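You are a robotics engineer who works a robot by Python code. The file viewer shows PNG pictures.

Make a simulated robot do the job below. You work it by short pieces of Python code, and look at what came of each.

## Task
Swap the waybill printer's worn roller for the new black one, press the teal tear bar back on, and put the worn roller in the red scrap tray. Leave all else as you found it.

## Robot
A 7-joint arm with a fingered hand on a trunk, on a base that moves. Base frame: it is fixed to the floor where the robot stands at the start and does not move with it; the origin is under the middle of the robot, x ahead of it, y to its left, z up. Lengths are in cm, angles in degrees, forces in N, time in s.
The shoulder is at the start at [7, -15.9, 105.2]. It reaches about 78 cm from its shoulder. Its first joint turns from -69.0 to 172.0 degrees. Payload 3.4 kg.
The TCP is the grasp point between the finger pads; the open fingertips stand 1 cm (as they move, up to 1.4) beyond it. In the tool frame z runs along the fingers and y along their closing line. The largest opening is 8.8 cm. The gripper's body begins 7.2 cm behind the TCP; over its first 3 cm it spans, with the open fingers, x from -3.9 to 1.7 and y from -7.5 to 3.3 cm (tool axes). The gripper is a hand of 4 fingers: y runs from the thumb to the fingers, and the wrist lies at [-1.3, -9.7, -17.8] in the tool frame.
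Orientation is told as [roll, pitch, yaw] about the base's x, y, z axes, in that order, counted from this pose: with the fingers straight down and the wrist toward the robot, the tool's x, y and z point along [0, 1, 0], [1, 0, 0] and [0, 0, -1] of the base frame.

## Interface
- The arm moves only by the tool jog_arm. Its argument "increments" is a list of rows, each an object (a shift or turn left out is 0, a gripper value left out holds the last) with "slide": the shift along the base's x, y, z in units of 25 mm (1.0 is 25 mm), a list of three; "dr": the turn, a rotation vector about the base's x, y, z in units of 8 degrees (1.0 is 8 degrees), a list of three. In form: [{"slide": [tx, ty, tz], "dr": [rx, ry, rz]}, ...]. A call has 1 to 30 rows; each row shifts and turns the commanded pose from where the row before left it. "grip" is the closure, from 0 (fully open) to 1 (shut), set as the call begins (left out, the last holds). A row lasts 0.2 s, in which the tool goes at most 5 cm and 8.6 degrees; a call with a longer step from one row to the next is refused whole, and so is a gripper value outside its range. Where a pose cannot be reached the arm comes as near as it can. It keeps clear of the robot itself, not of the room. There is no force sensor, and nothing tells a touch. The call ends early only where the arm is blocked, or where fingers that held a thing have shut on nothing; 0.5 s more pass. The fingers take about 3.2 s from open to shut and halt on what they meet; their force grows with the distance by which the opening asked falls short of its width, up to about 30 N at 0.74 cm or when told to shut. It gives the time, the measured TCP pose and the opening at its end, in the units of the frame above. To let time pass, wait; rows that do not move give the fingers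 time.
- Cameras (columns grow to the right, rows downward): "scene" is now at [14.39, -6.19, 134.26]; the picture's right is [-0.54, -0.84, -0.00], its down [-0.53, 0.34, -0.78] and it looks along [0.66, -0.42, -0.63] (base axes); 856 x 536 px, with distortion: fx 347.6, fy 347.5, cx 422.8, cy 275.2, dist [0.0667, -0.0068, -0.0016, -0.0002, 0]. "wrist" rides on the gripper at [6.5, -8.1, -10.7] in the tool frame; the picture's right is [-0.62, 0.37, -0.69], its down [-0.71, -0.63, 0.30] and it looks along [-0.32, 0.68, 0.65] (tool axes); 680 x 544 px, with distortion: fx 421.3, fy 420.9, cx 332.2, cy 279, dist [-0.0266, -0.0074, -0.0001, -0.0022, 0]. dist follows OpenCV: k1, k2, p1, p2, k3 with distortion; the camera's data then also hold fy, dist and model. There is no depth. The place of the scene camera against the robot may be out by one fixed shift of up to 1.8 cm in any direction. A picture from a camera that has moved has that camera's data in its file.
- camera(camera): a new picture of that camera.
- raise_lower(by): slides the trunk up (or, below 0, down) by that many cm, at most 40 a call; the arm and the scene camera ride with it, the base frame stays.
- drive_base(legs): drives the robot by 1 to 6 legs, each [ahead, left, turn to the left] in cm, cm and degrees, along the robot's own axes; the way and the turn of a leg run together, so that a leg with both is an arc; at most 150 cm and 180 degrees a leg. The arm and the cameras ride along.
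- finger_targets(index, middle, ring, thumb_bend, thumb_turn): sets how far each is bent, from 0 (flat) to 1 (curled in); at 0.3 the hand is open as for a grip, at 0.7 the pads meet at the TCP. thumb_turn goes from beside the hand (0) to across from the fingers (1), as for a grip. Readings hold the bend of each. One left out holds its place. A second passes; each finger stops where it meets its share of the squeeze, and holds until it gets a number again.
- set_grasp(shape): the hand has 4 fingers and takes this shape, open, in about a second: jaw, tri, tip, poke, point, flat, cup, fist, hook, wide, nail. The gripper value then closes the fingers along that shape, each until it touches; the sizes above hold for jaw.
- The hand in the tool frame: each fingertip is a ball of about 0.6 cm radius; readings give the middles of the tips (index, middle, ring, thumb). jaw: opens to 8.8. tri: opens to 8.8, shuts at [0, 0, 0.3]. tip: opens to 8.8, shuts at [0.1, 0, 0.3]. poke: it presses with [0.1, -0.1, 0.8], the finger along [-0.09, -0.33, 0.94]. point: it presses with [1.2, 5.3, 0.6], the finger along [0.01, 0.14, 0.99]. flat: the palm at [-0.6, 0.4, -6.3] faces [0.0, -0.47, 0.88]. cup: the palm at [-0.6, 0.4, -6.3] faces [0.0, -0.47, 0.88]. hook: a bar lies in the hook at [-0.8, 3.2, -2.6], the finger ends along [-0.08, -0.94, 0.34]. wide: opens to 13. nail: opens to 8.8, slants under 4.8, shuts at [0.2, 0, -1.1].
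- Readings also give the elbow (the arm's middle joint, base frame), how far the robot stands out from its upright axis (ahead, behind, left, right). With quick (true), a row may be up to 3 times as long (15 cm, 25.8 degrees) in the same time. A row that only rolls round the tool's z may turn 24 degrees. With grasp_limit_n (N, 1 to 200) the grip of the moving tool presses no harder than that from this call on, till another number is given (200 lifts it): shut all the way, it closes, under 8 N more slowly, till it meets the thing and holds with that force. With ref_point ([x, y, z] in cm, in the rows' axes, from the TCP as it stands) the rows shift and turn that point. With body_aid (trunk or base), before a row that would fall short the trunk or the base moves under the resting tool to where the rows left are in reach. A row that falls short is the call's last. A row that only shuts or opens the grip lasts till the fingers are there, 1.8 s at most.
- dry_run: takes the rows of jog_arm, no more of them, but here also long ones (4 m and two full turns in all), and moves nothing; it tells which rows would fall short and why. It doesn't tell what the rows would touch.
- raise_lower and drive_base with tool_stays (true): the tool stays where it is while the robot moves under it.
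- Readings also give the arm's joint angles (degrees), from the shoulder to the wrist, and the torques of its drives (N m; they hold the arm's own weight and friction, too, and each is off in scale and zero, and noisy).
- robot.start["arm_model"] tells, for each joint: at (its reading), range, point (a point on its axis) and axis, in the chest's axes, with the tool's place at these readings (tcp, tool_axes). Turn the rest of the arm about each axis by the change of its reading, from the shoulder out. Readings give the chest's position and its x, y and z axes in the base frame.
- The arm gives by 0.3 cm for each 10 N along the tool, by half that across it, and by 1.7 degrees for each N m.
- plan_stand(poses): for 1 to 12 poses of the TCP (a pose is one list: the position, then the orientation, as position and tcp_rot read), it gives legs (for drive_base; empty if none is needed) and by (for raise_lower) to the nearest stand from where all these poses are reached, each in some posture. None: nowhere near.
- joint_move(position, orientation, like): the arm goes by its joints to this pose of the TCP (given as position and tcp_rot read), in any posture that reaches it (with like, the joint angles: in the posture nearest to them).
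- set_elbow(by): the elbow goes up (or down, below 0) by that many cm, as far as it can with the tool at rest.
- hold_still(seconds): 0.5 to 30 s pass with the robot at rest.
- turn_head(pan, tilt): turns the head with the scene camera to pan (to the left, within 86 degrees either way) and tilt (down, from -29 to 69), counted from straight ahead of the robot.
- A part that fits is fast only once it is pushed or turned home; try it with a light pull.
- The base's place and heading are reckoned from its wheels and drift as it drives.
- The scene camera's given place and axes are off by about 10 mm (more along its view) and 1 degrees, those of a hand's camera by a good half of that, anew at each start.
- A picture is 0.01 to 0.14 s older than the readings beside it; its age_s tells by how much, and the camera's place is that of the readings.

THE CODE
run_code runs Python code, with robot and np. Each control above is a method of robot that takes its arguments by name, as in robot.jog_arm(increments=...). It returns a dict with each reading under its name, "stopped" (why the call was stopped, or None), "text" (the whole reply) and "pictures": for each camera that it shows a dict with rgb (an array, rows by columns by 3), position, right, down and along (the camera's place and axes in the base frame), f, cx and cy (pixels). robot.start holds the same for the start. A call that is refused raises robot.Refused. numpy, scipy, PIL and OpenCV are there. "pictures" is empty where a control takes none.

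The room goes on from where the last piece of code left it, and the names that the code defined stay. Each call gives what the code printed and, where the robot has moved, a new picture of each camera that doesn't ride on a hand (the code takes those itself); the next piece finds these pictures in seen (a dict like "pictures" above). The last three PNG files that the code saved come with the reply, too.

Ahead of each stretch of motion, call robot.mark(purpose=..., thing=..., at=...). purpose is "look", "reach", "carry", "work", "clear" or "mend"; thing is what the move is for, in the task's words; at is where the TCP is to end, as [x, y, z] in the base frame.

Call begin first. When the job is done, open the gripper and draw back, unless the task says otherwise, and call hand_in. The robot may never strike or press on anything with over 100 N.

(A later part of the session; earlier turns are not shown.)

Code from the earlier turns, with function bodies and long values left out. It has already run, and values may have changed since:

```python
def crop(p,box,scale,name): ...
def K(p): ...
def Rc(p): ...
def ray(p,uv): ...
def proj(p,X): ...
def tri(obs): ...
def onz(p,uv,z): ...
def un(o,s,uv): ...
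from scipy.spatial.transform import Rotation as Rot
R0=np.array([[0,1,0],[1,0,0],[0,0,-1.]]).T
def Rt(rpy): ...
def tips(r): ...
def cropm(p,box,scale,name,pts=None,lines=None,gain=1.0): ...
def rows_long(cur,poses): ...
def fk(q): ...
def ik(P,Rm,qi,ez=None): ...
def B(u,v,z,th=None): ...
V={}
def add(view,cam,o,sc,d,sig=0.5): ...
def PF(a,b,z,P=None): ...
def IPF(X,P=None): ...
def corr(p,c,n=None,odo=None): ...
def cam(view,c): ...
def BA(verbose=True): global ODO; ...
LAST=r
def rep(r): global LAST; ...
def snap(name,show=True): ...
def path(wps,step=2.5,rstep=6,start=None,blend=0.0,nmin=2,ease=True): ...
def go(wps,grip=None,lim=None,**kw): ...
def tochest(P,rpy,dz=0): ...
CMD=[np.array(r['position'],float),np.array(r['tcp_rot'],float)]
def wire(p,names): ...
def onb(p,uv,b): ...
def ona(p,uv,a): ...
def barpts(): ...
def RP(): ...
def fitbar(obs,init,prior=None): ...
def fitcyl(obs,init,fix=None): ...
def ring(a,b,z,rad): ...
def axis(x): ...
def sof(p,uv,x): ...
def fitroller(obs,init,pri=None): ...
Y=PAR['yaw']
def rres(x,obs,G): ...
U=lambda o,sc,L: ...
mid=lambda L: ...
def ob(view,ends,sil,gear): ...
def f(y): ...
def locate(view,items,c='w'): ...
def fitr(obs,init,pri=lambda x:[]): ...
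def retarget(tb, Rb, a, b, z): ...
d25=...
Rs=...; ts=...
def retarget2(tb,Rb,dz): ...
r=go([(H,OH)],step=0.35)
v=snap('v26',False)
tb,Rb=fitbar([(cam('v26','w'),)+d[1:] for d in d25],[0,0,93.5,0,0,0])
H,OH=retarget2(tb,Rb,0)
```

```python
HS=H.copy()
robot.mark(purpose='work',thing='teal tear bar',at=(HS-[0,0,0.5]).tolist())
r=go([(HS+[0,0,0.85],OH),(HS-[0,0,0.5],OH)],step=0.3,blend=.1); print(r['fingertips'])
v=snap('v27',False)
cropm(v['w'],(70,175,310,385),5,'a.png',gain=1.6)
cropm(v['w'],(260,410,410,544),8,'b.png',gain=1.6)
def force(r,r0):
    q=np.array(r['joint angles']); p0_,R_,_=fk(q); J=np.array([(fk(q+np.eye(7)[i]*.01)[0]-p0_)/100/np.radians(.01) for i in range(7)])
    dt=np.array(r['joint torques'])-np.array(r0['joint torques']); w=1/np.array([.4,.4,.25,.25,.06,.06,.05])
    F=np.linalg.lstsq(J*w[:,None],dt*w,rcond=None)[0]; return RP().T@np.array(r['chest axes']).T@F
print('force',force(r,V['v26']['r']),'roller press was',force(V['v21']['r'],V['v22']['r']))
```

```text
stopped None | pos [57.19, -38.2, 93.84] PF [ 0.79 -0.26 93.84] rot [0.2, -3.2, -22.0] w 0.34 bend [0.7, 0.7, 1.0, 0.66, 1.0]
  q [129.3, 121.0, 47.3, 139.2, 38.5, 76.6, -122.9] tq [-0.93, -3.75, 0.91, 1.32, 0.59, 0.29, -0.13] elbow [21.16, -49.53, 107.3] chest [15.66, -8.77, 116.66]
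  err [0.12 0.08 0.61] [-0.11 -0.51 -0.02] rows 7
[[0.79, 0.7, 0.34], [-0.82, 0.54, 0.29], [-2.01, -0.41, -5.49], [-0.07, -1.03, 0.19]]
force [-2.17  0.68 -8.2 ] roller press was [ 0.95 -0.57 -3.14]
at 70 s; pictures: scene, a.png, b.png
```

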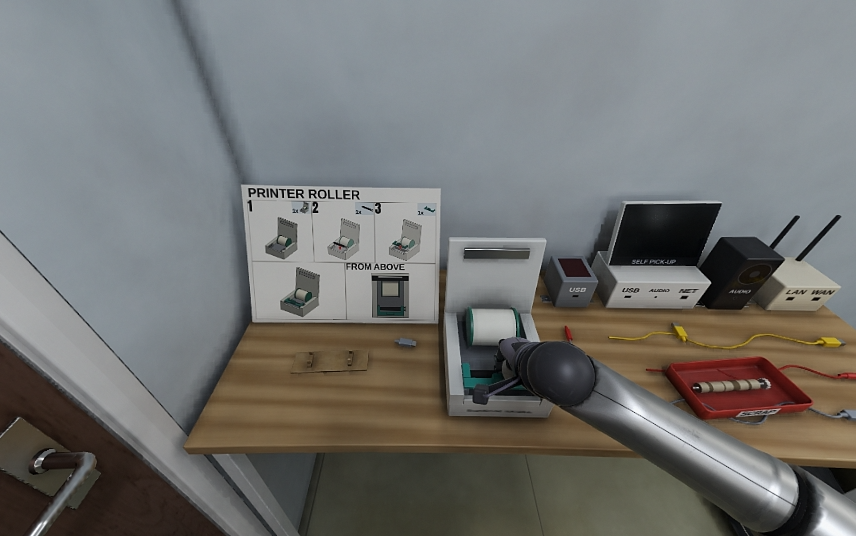

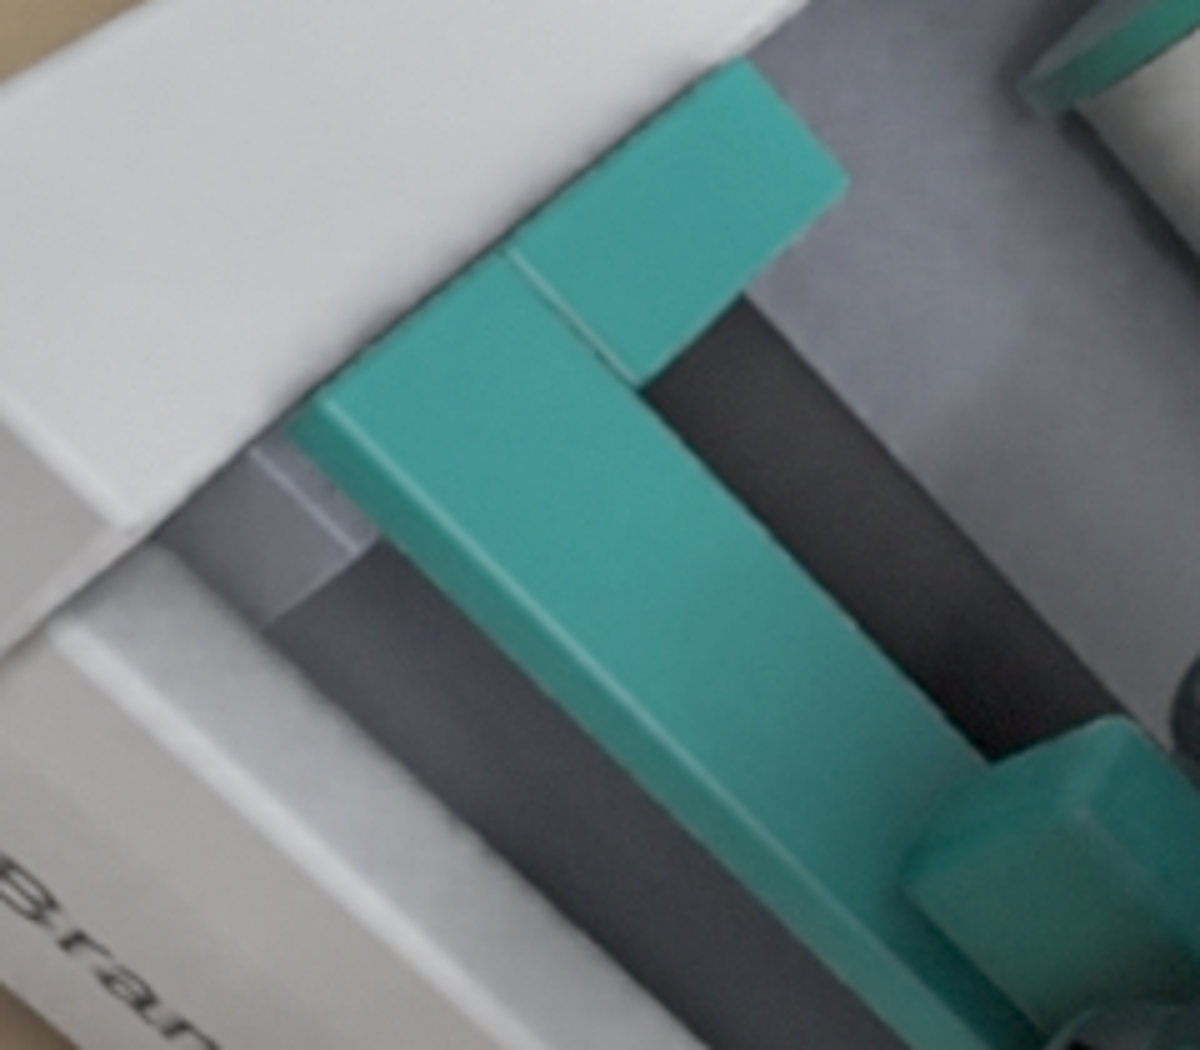

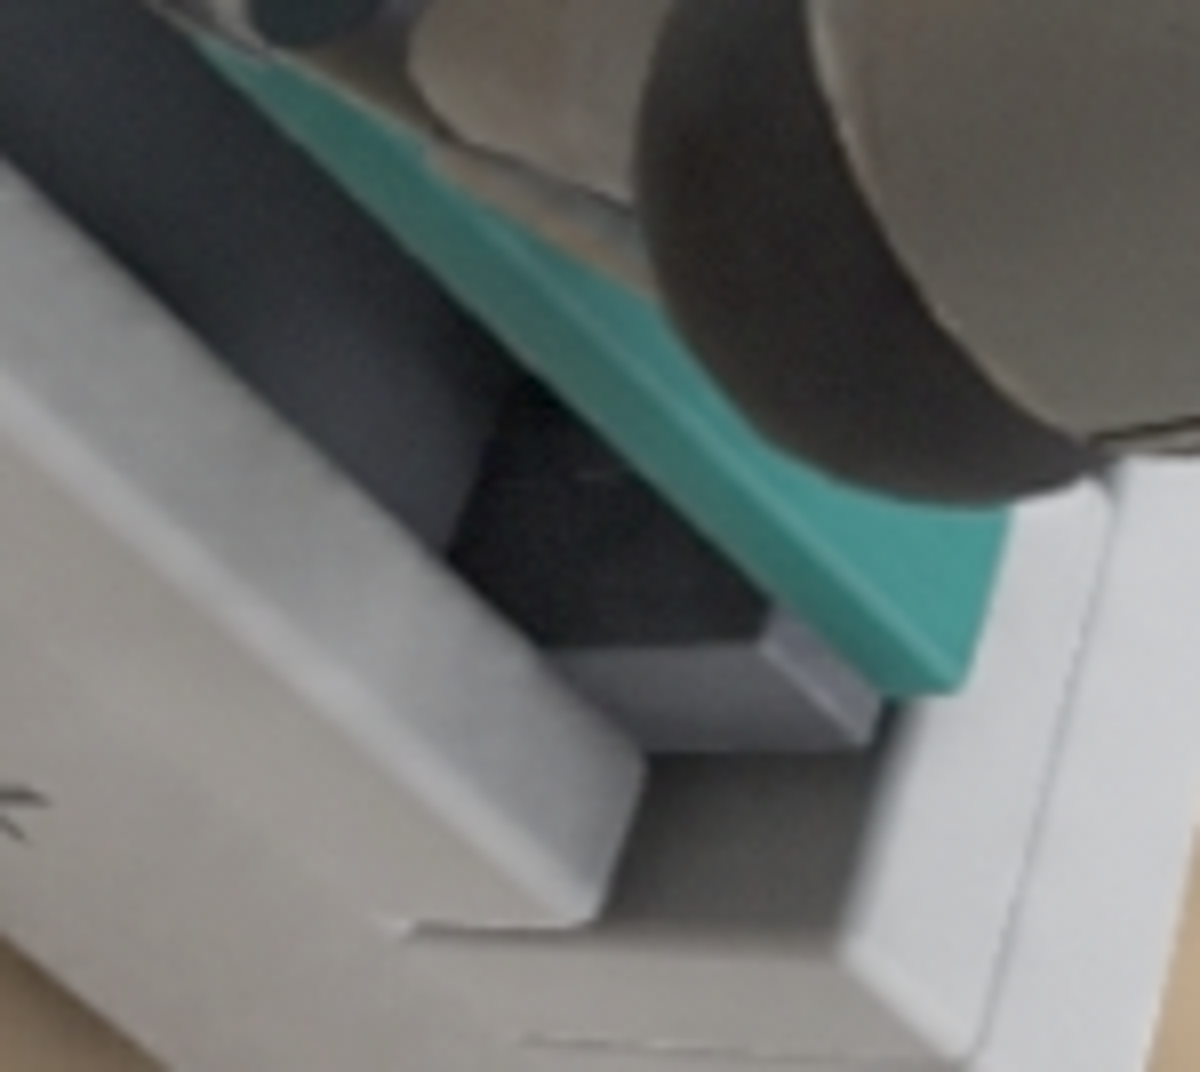

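```python
locate('v27',[((70,175),5,dict(kL0i=(360,553),FLi=(130,524))),((260,410),8,dict(kR0i=(756,645),kR0o=(866,748),FRi=(835,953)))])
tb,Rb=fitbar([(cam('v27','w'),(70,175),5,dict(barFL=(321,398),barFLd=(283,429),barML=(507,248),barBL=(743,55),barBLi=(853,182),barMLi=(638,390),tabFL=(1070,811,2),tabBL=(1123,712,2),tabFLd=(899,879,2))),(cam('v27','w'),(260,410),8,dict(barFR=(962,694),barFRd=(885,697)))],[0,0,92.5,0,0,0])
robot.mark(purpose='work',thing='teal tear bar',at=(HS-[0,0,1.1]).tolist())
r=go([(HS-[0,0,1.1],OH)],step=0.3); print(r['fingertips']); print('force',force(r,V['v26']['r']))
v=snap('v28',False)
cropm(v['w'],(70,175,310,385),5,'a.png',gain=1.6)
cropm(v['w'],(260,410,410,544),8,'b.png',gain=1.6)
```

```text
cam noise [-0.13  0.06 -0.03 -0.05  0.1   0.15] res [-0.4 -0.  -0.1  0.4  0.4  0.2 -0.4 -0.2  0.5 -0.4 -1.3  0.6 -0.3 -0.3  0.7  1. ]
bar pose [-0.    0.02 92.52 -0.17  0.2   0.09] sd [0.02 0.01 0.03 0.25 0.35 0.15] res [-0.3  0.3 -0.5  1.8 -0.1 -0.2  0.5  0.5  0.4 -0.   0.4 -1.2  0.6 -1.7  1.3 -0.3 -2.2 -0.5  1.   0.1 -1.7 -0. ]
stopped None | pos [57.21, -38.2, 93.76] PF [ 0.81 -0.25 93.76] rot [0.3, -3.5, -21.8] w 0.35 bend [0.7, 0.7, 1.0, 0.66, 1.0]
  q [129.1, 121.3, 47.1, 138.8, 38.3, 75.8, -123.0] tq [-5.41, -1.98, -1.96, -0.93, 1.24, 1.27, -0.22] elbow [21.22, -49.12, 107.29] chest [15.65, -8.71, 116.83]
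  err [0.14 0.08 1.13] [-0.01 -0.81  0.18] rows 3
[[0.61, 0.68, 0.33], [-0.73, 0.55, 0.33], [-2.01, -0.41, -5.49], [-0.06, -0.99, 0.19]]
force [ -1.63  -0.99 -19.31]
at 71 s; pictures: scene, a.png, b.png
```

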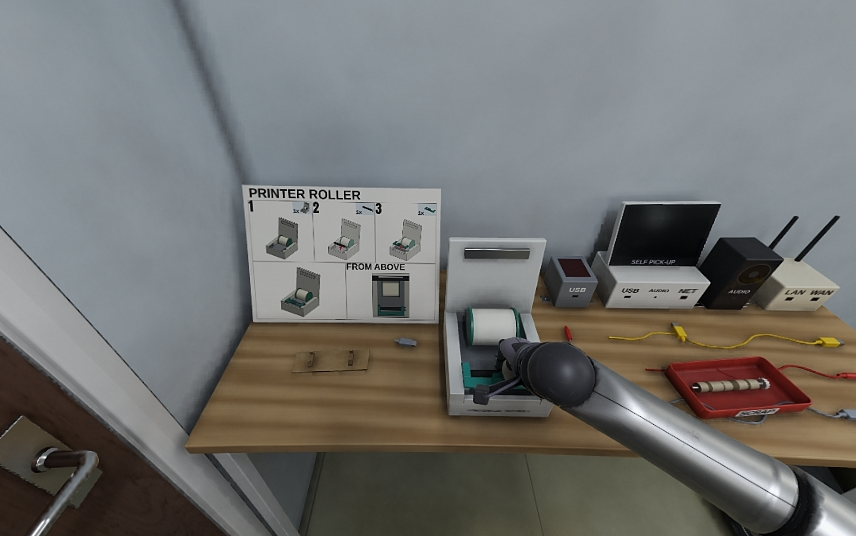

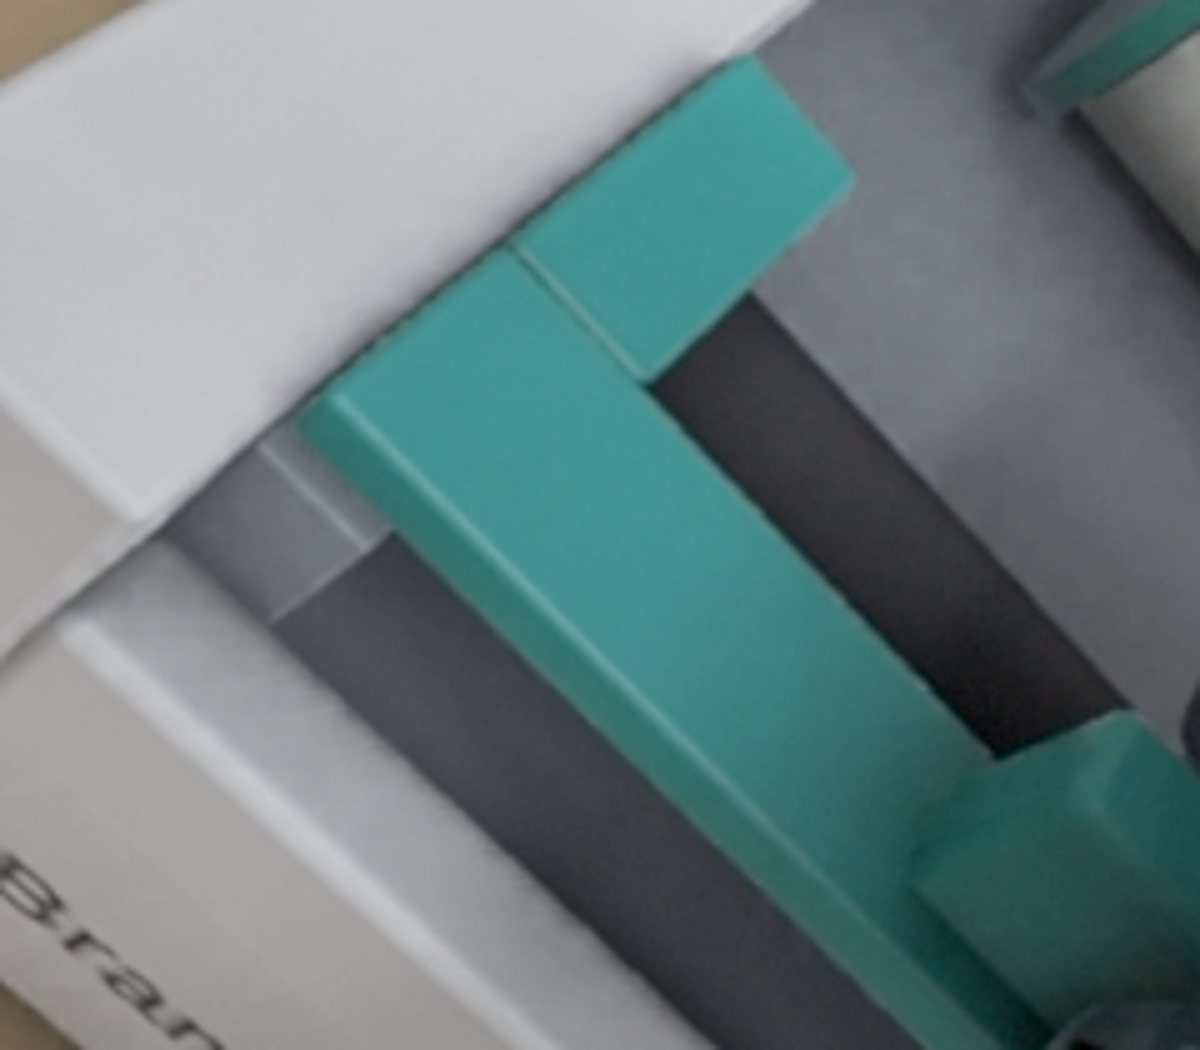

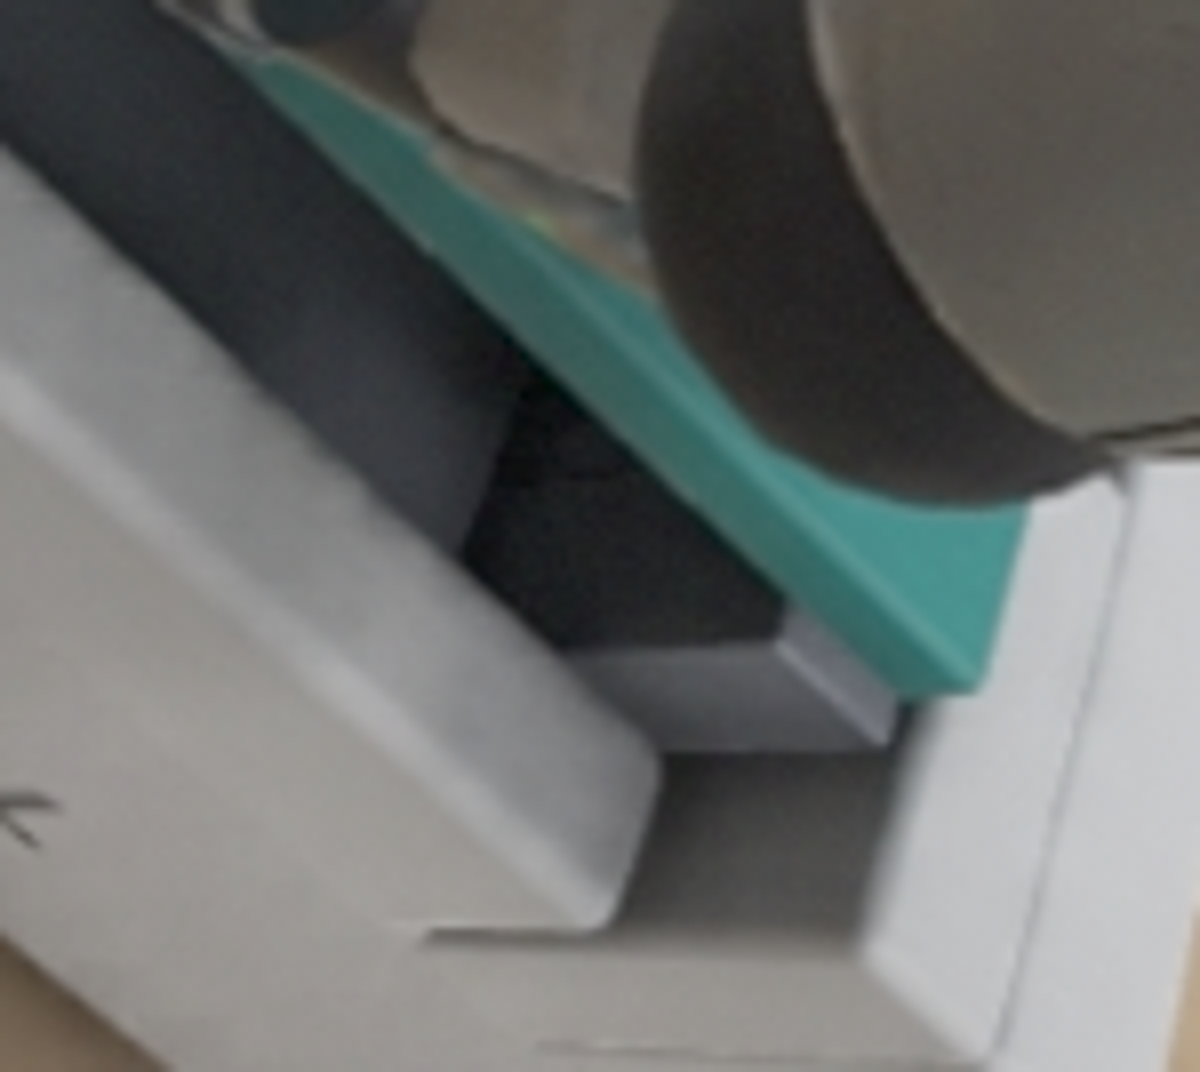

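```python
robot.mark(purpose='work',thing='teal tear bar',at=(HS+[0,0,0.15]).tolist())
r=go([(HS+[0,0,0.15],OH)],step=0.35); print(r['fingertips']); print('force',force(r,V['v26']['r']),force(r,V['v25']['r']))
v=snap('v29',False)
cropm(v['w'],(70,175,310,385),5,'a.png',gain=1.6)
cropm(v['w'],(260,410,410,544),8,'b.png',gain=1.6)
```

```text
stopped None | pos [57.24, -38.07, 93.92] PF [ 0.78 -0.12 93.92] rot [0.3, -2.5, -21.8] w 0.37 bend [0.69, 0.69, 1.0, 0.66, 1.0]
  q [128.9, 121.2, 48.2, 139.4, 39.6, 77.0, -123.3] tq [1.27, -5.37, 5.06, 2.37, -0.43, 0.35, -0.02] elbow [21.06, -48.93, 107.31] chest [15.77, -8.77, 116.61]
  err [0.17 0.21 0.04] [-0.01  0.19  0.18] rows 5
[[0.61, 0.68, 0.33], [-0.75, 0.67, 0.32], [-2.01, -0.41, -5.49], [-0.06, -0.99, 0.19]]
force [-5.07 -3.12  4.89] [-6.3  -3.21  6.29]
at 72 s; pictures: scene, a.png, b.png
```

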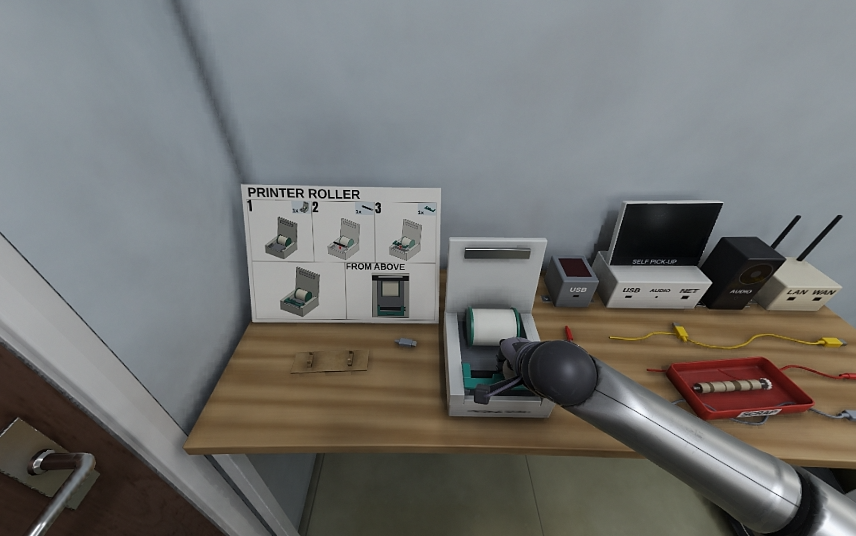

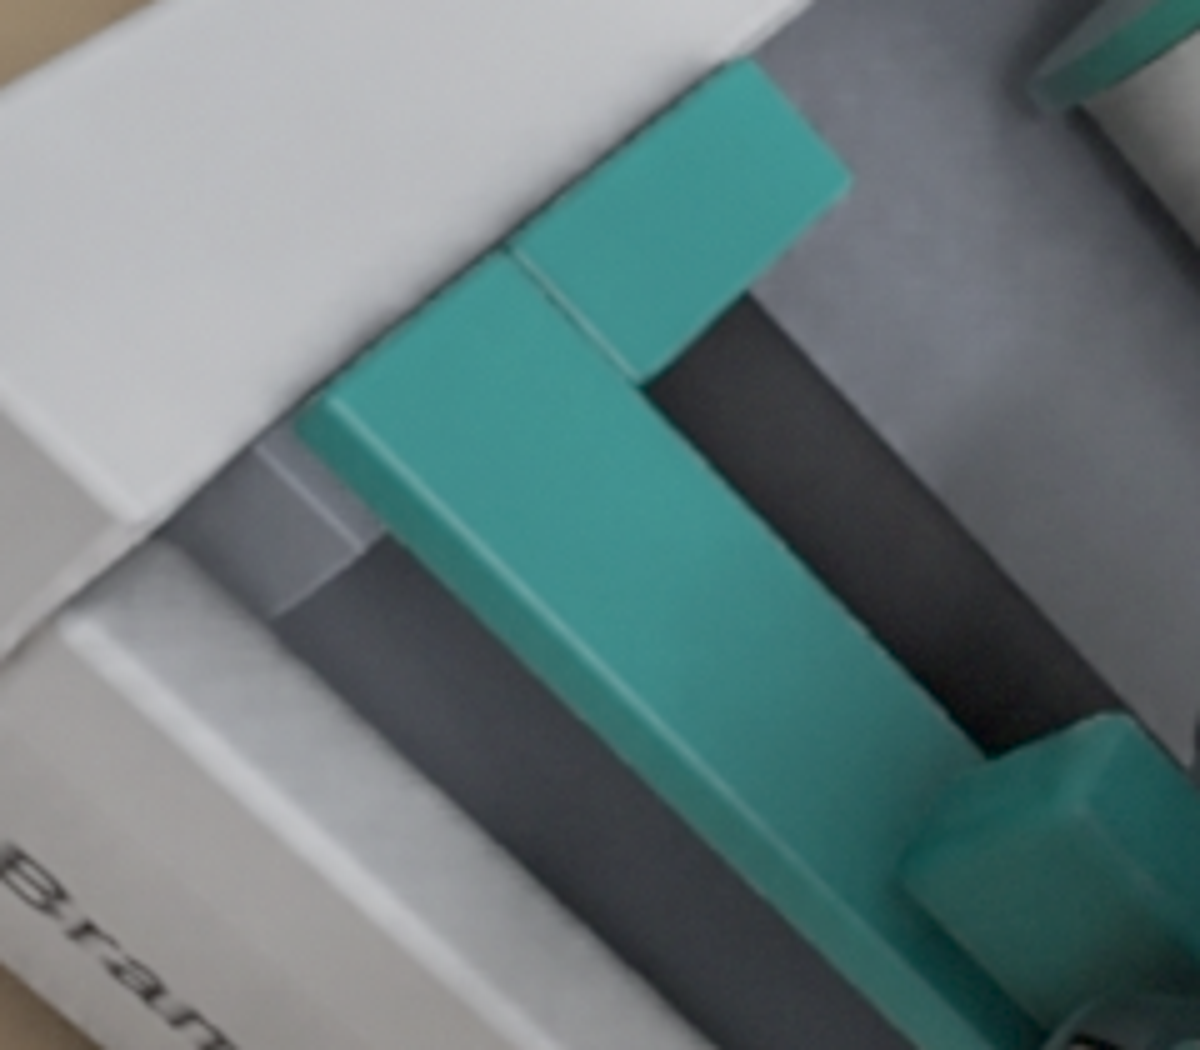

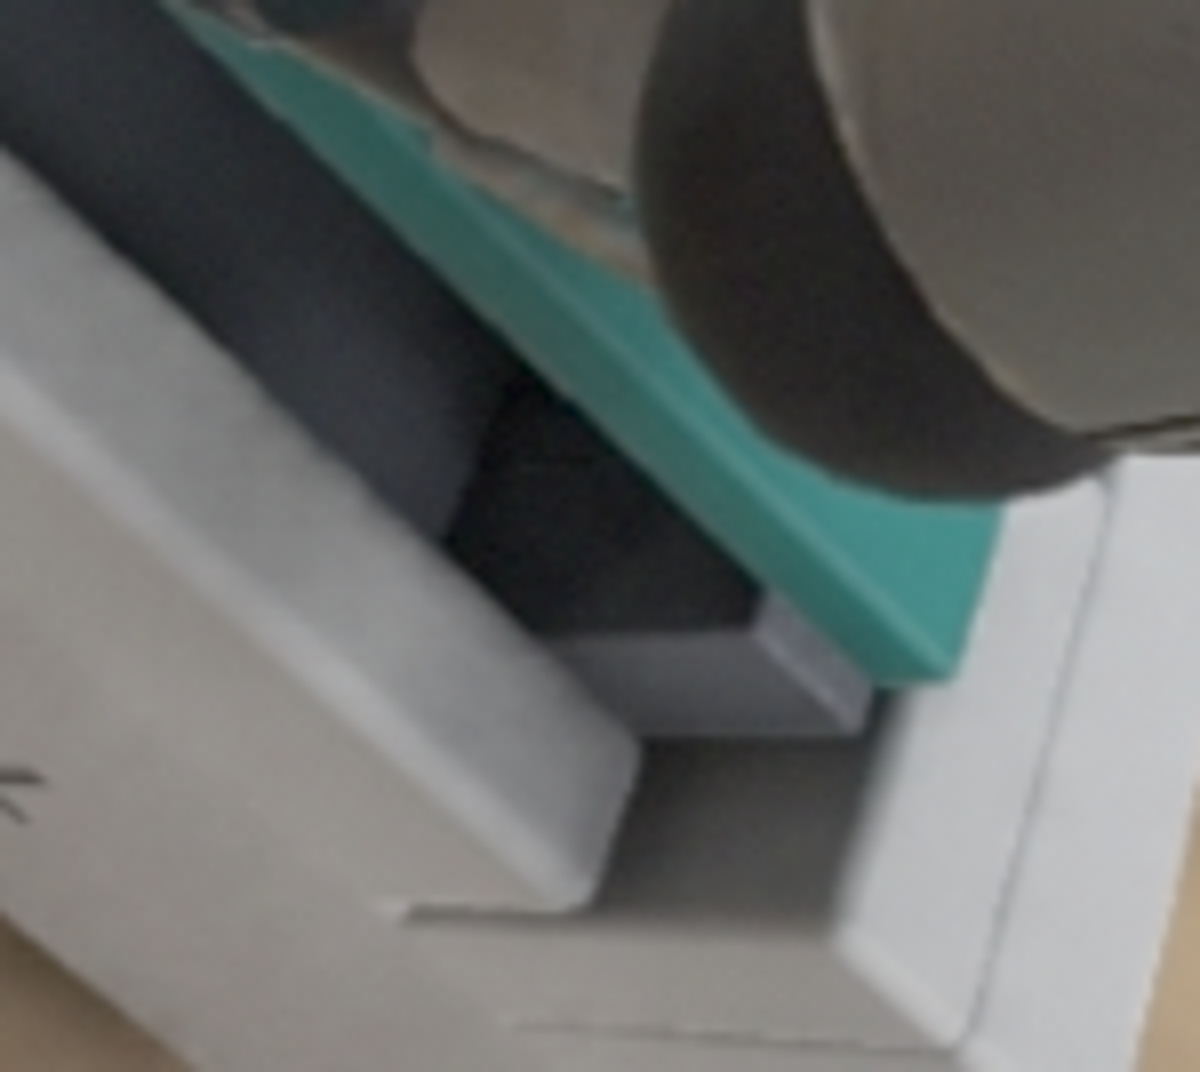

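```python
END=PF(-1,-15,106)
robot.mark(purpose='clear',thing='teal tear bar',at=END.tolist())
r=robot.jog_arm(increments=[{}],grip=0.55); rep(r)
wps=[(PF(0.9,-0.6,99),(0,-1,Y+1)),(END,(0,0,Y+5))]
t=robot.dry_run(increments=path(wps,step=2.5,blend=2))['text']; print(t)
if t.startswith('every') and r['width']>2.5:
    r=go(wps,step=2.5,blend=2,grip=0.0)
    v=snap('v30')
    cropm(v['s'],(435,300,565,425),9,'a.png',gain=1.3)
```

```text
stopped None | pos [56.98, -38.19, 94.18] PF [ 0.59 -0.34 94.18] rot [0.3, -2.5, -22.0] w 4.05 bend [0.52, 0.52, 0.96, 0.52, 1.0]
  q [129.0, 121.2, 48.6, 139.5, 39.9, 77.3, -123.4] tq [1.76, -5.43, 4.06, 1.73, -0.44, -0.27, 0.0] elbow [21.36, -49.02, 107.5] chest [15.65, -8.81, 116.68]
every row is in reach
fingertips at the last pose, as now bent (base frame): [[52.3, -51.1, 105.9], [51.8, -52.5, 105.9], [48.4, -52.7, 110.9], [47.1, -50.0, 105.9]]
stopped None | pos [49.71, -50.95, 106.07] PF [ -1.   -14.94 106.07] rot [0.3, 0.2, -18.5] w 7.94 bend [0.31, 0.3, 0.95, 0.36, 0.98]
  q [132.9, 131.5, 87.1, 126.7, 70.9, 95.5, -163.0] tq [-1.11, -6.84, 4.06, 0.76, -0.15, -0.48, 0.04] elbow [17.36, -47.89, 105.34] chest [15.66, -8.88, 116.6]
  err [0.03 0.06 0.07] [ 0.3   0.2  -0.04] rows 12
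at 77 s; pictures: scene, w.png, a.png
```

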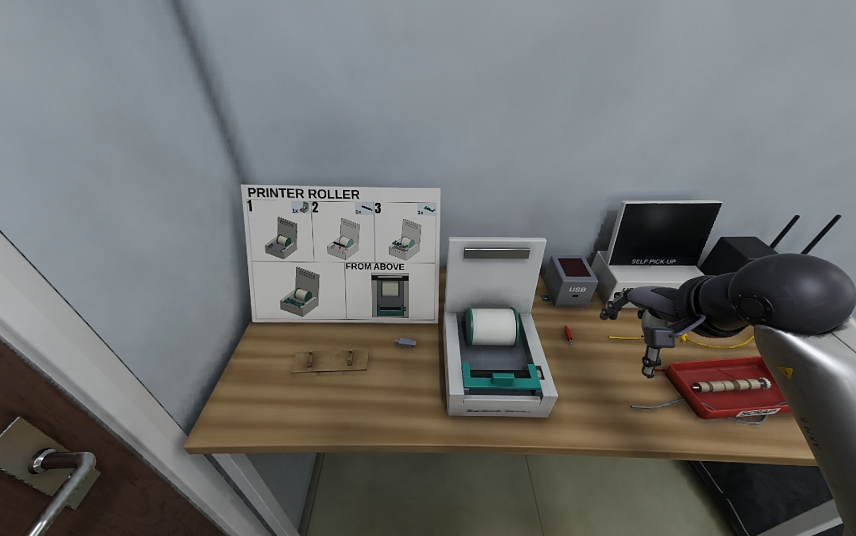

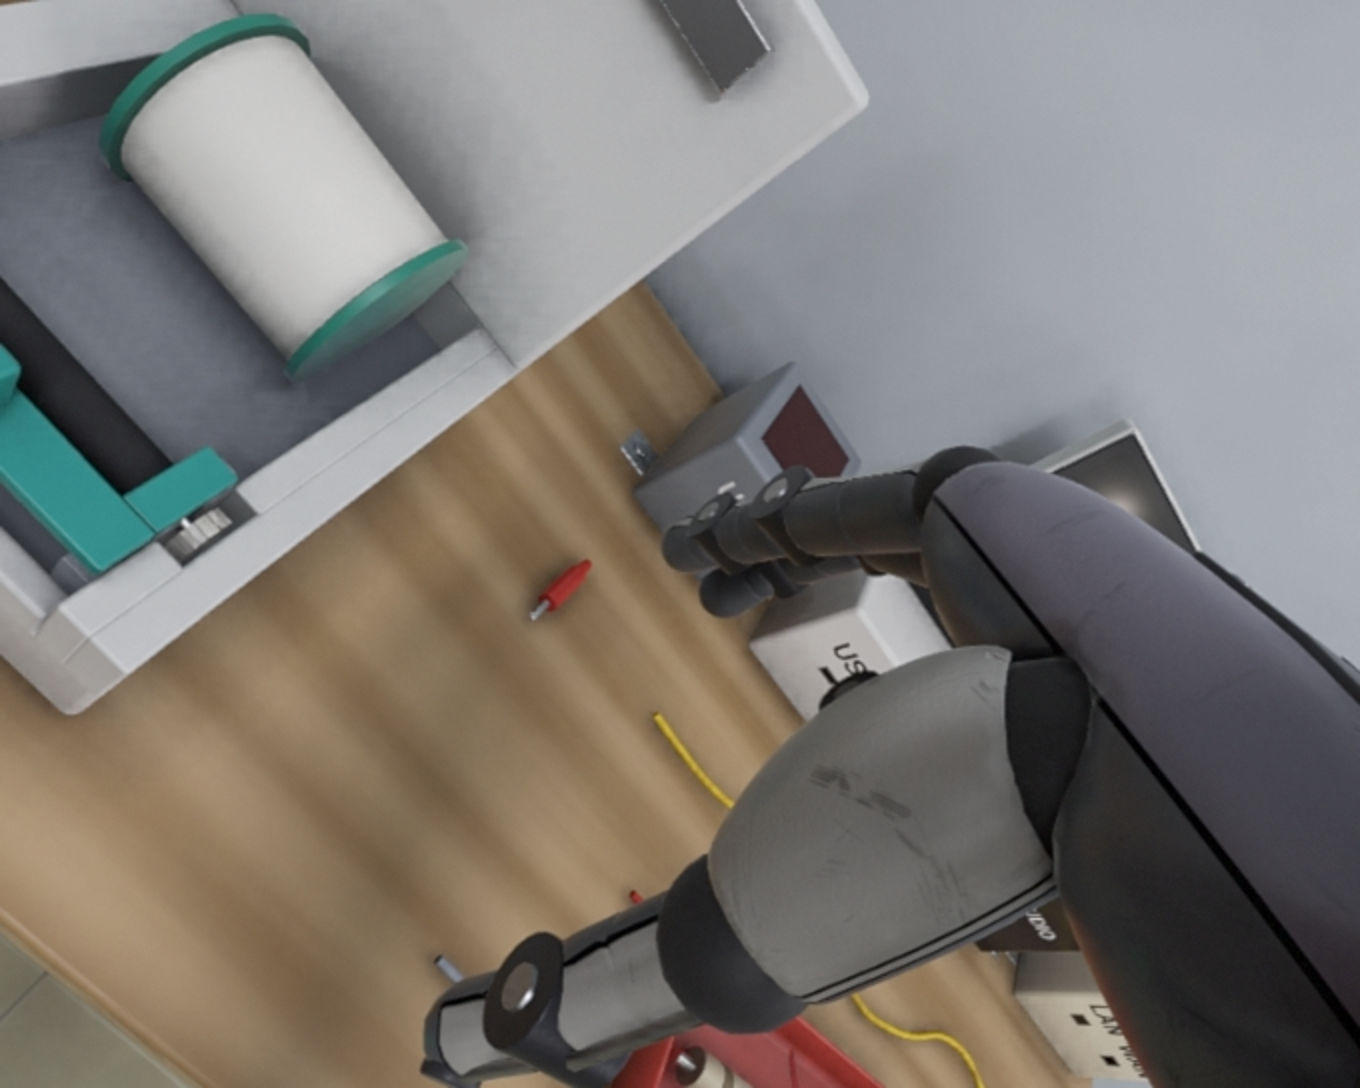

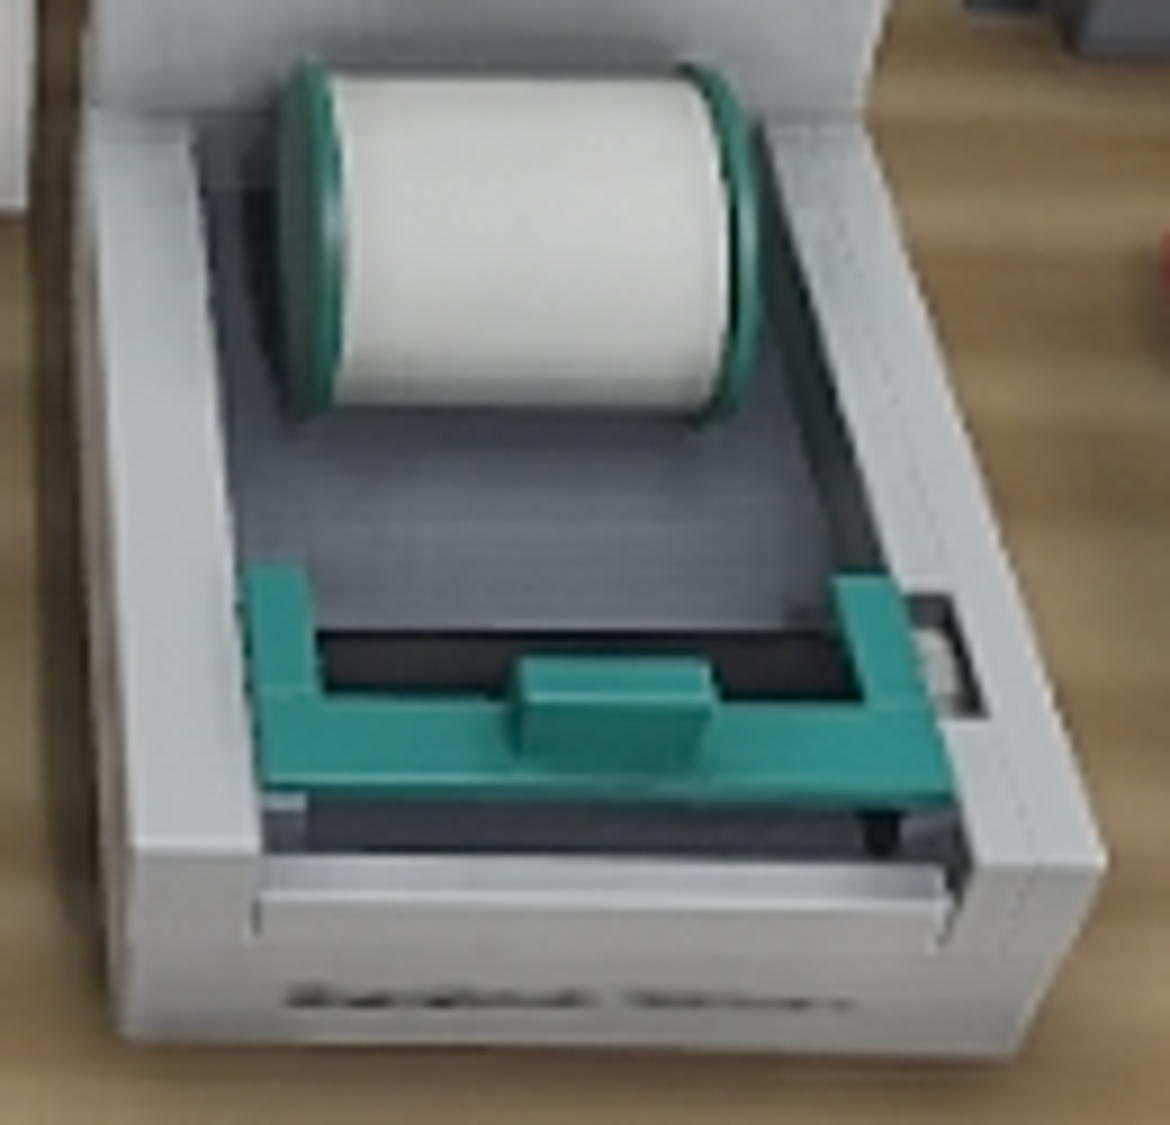

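Request:
hand_in()

```text
Handed in.
```

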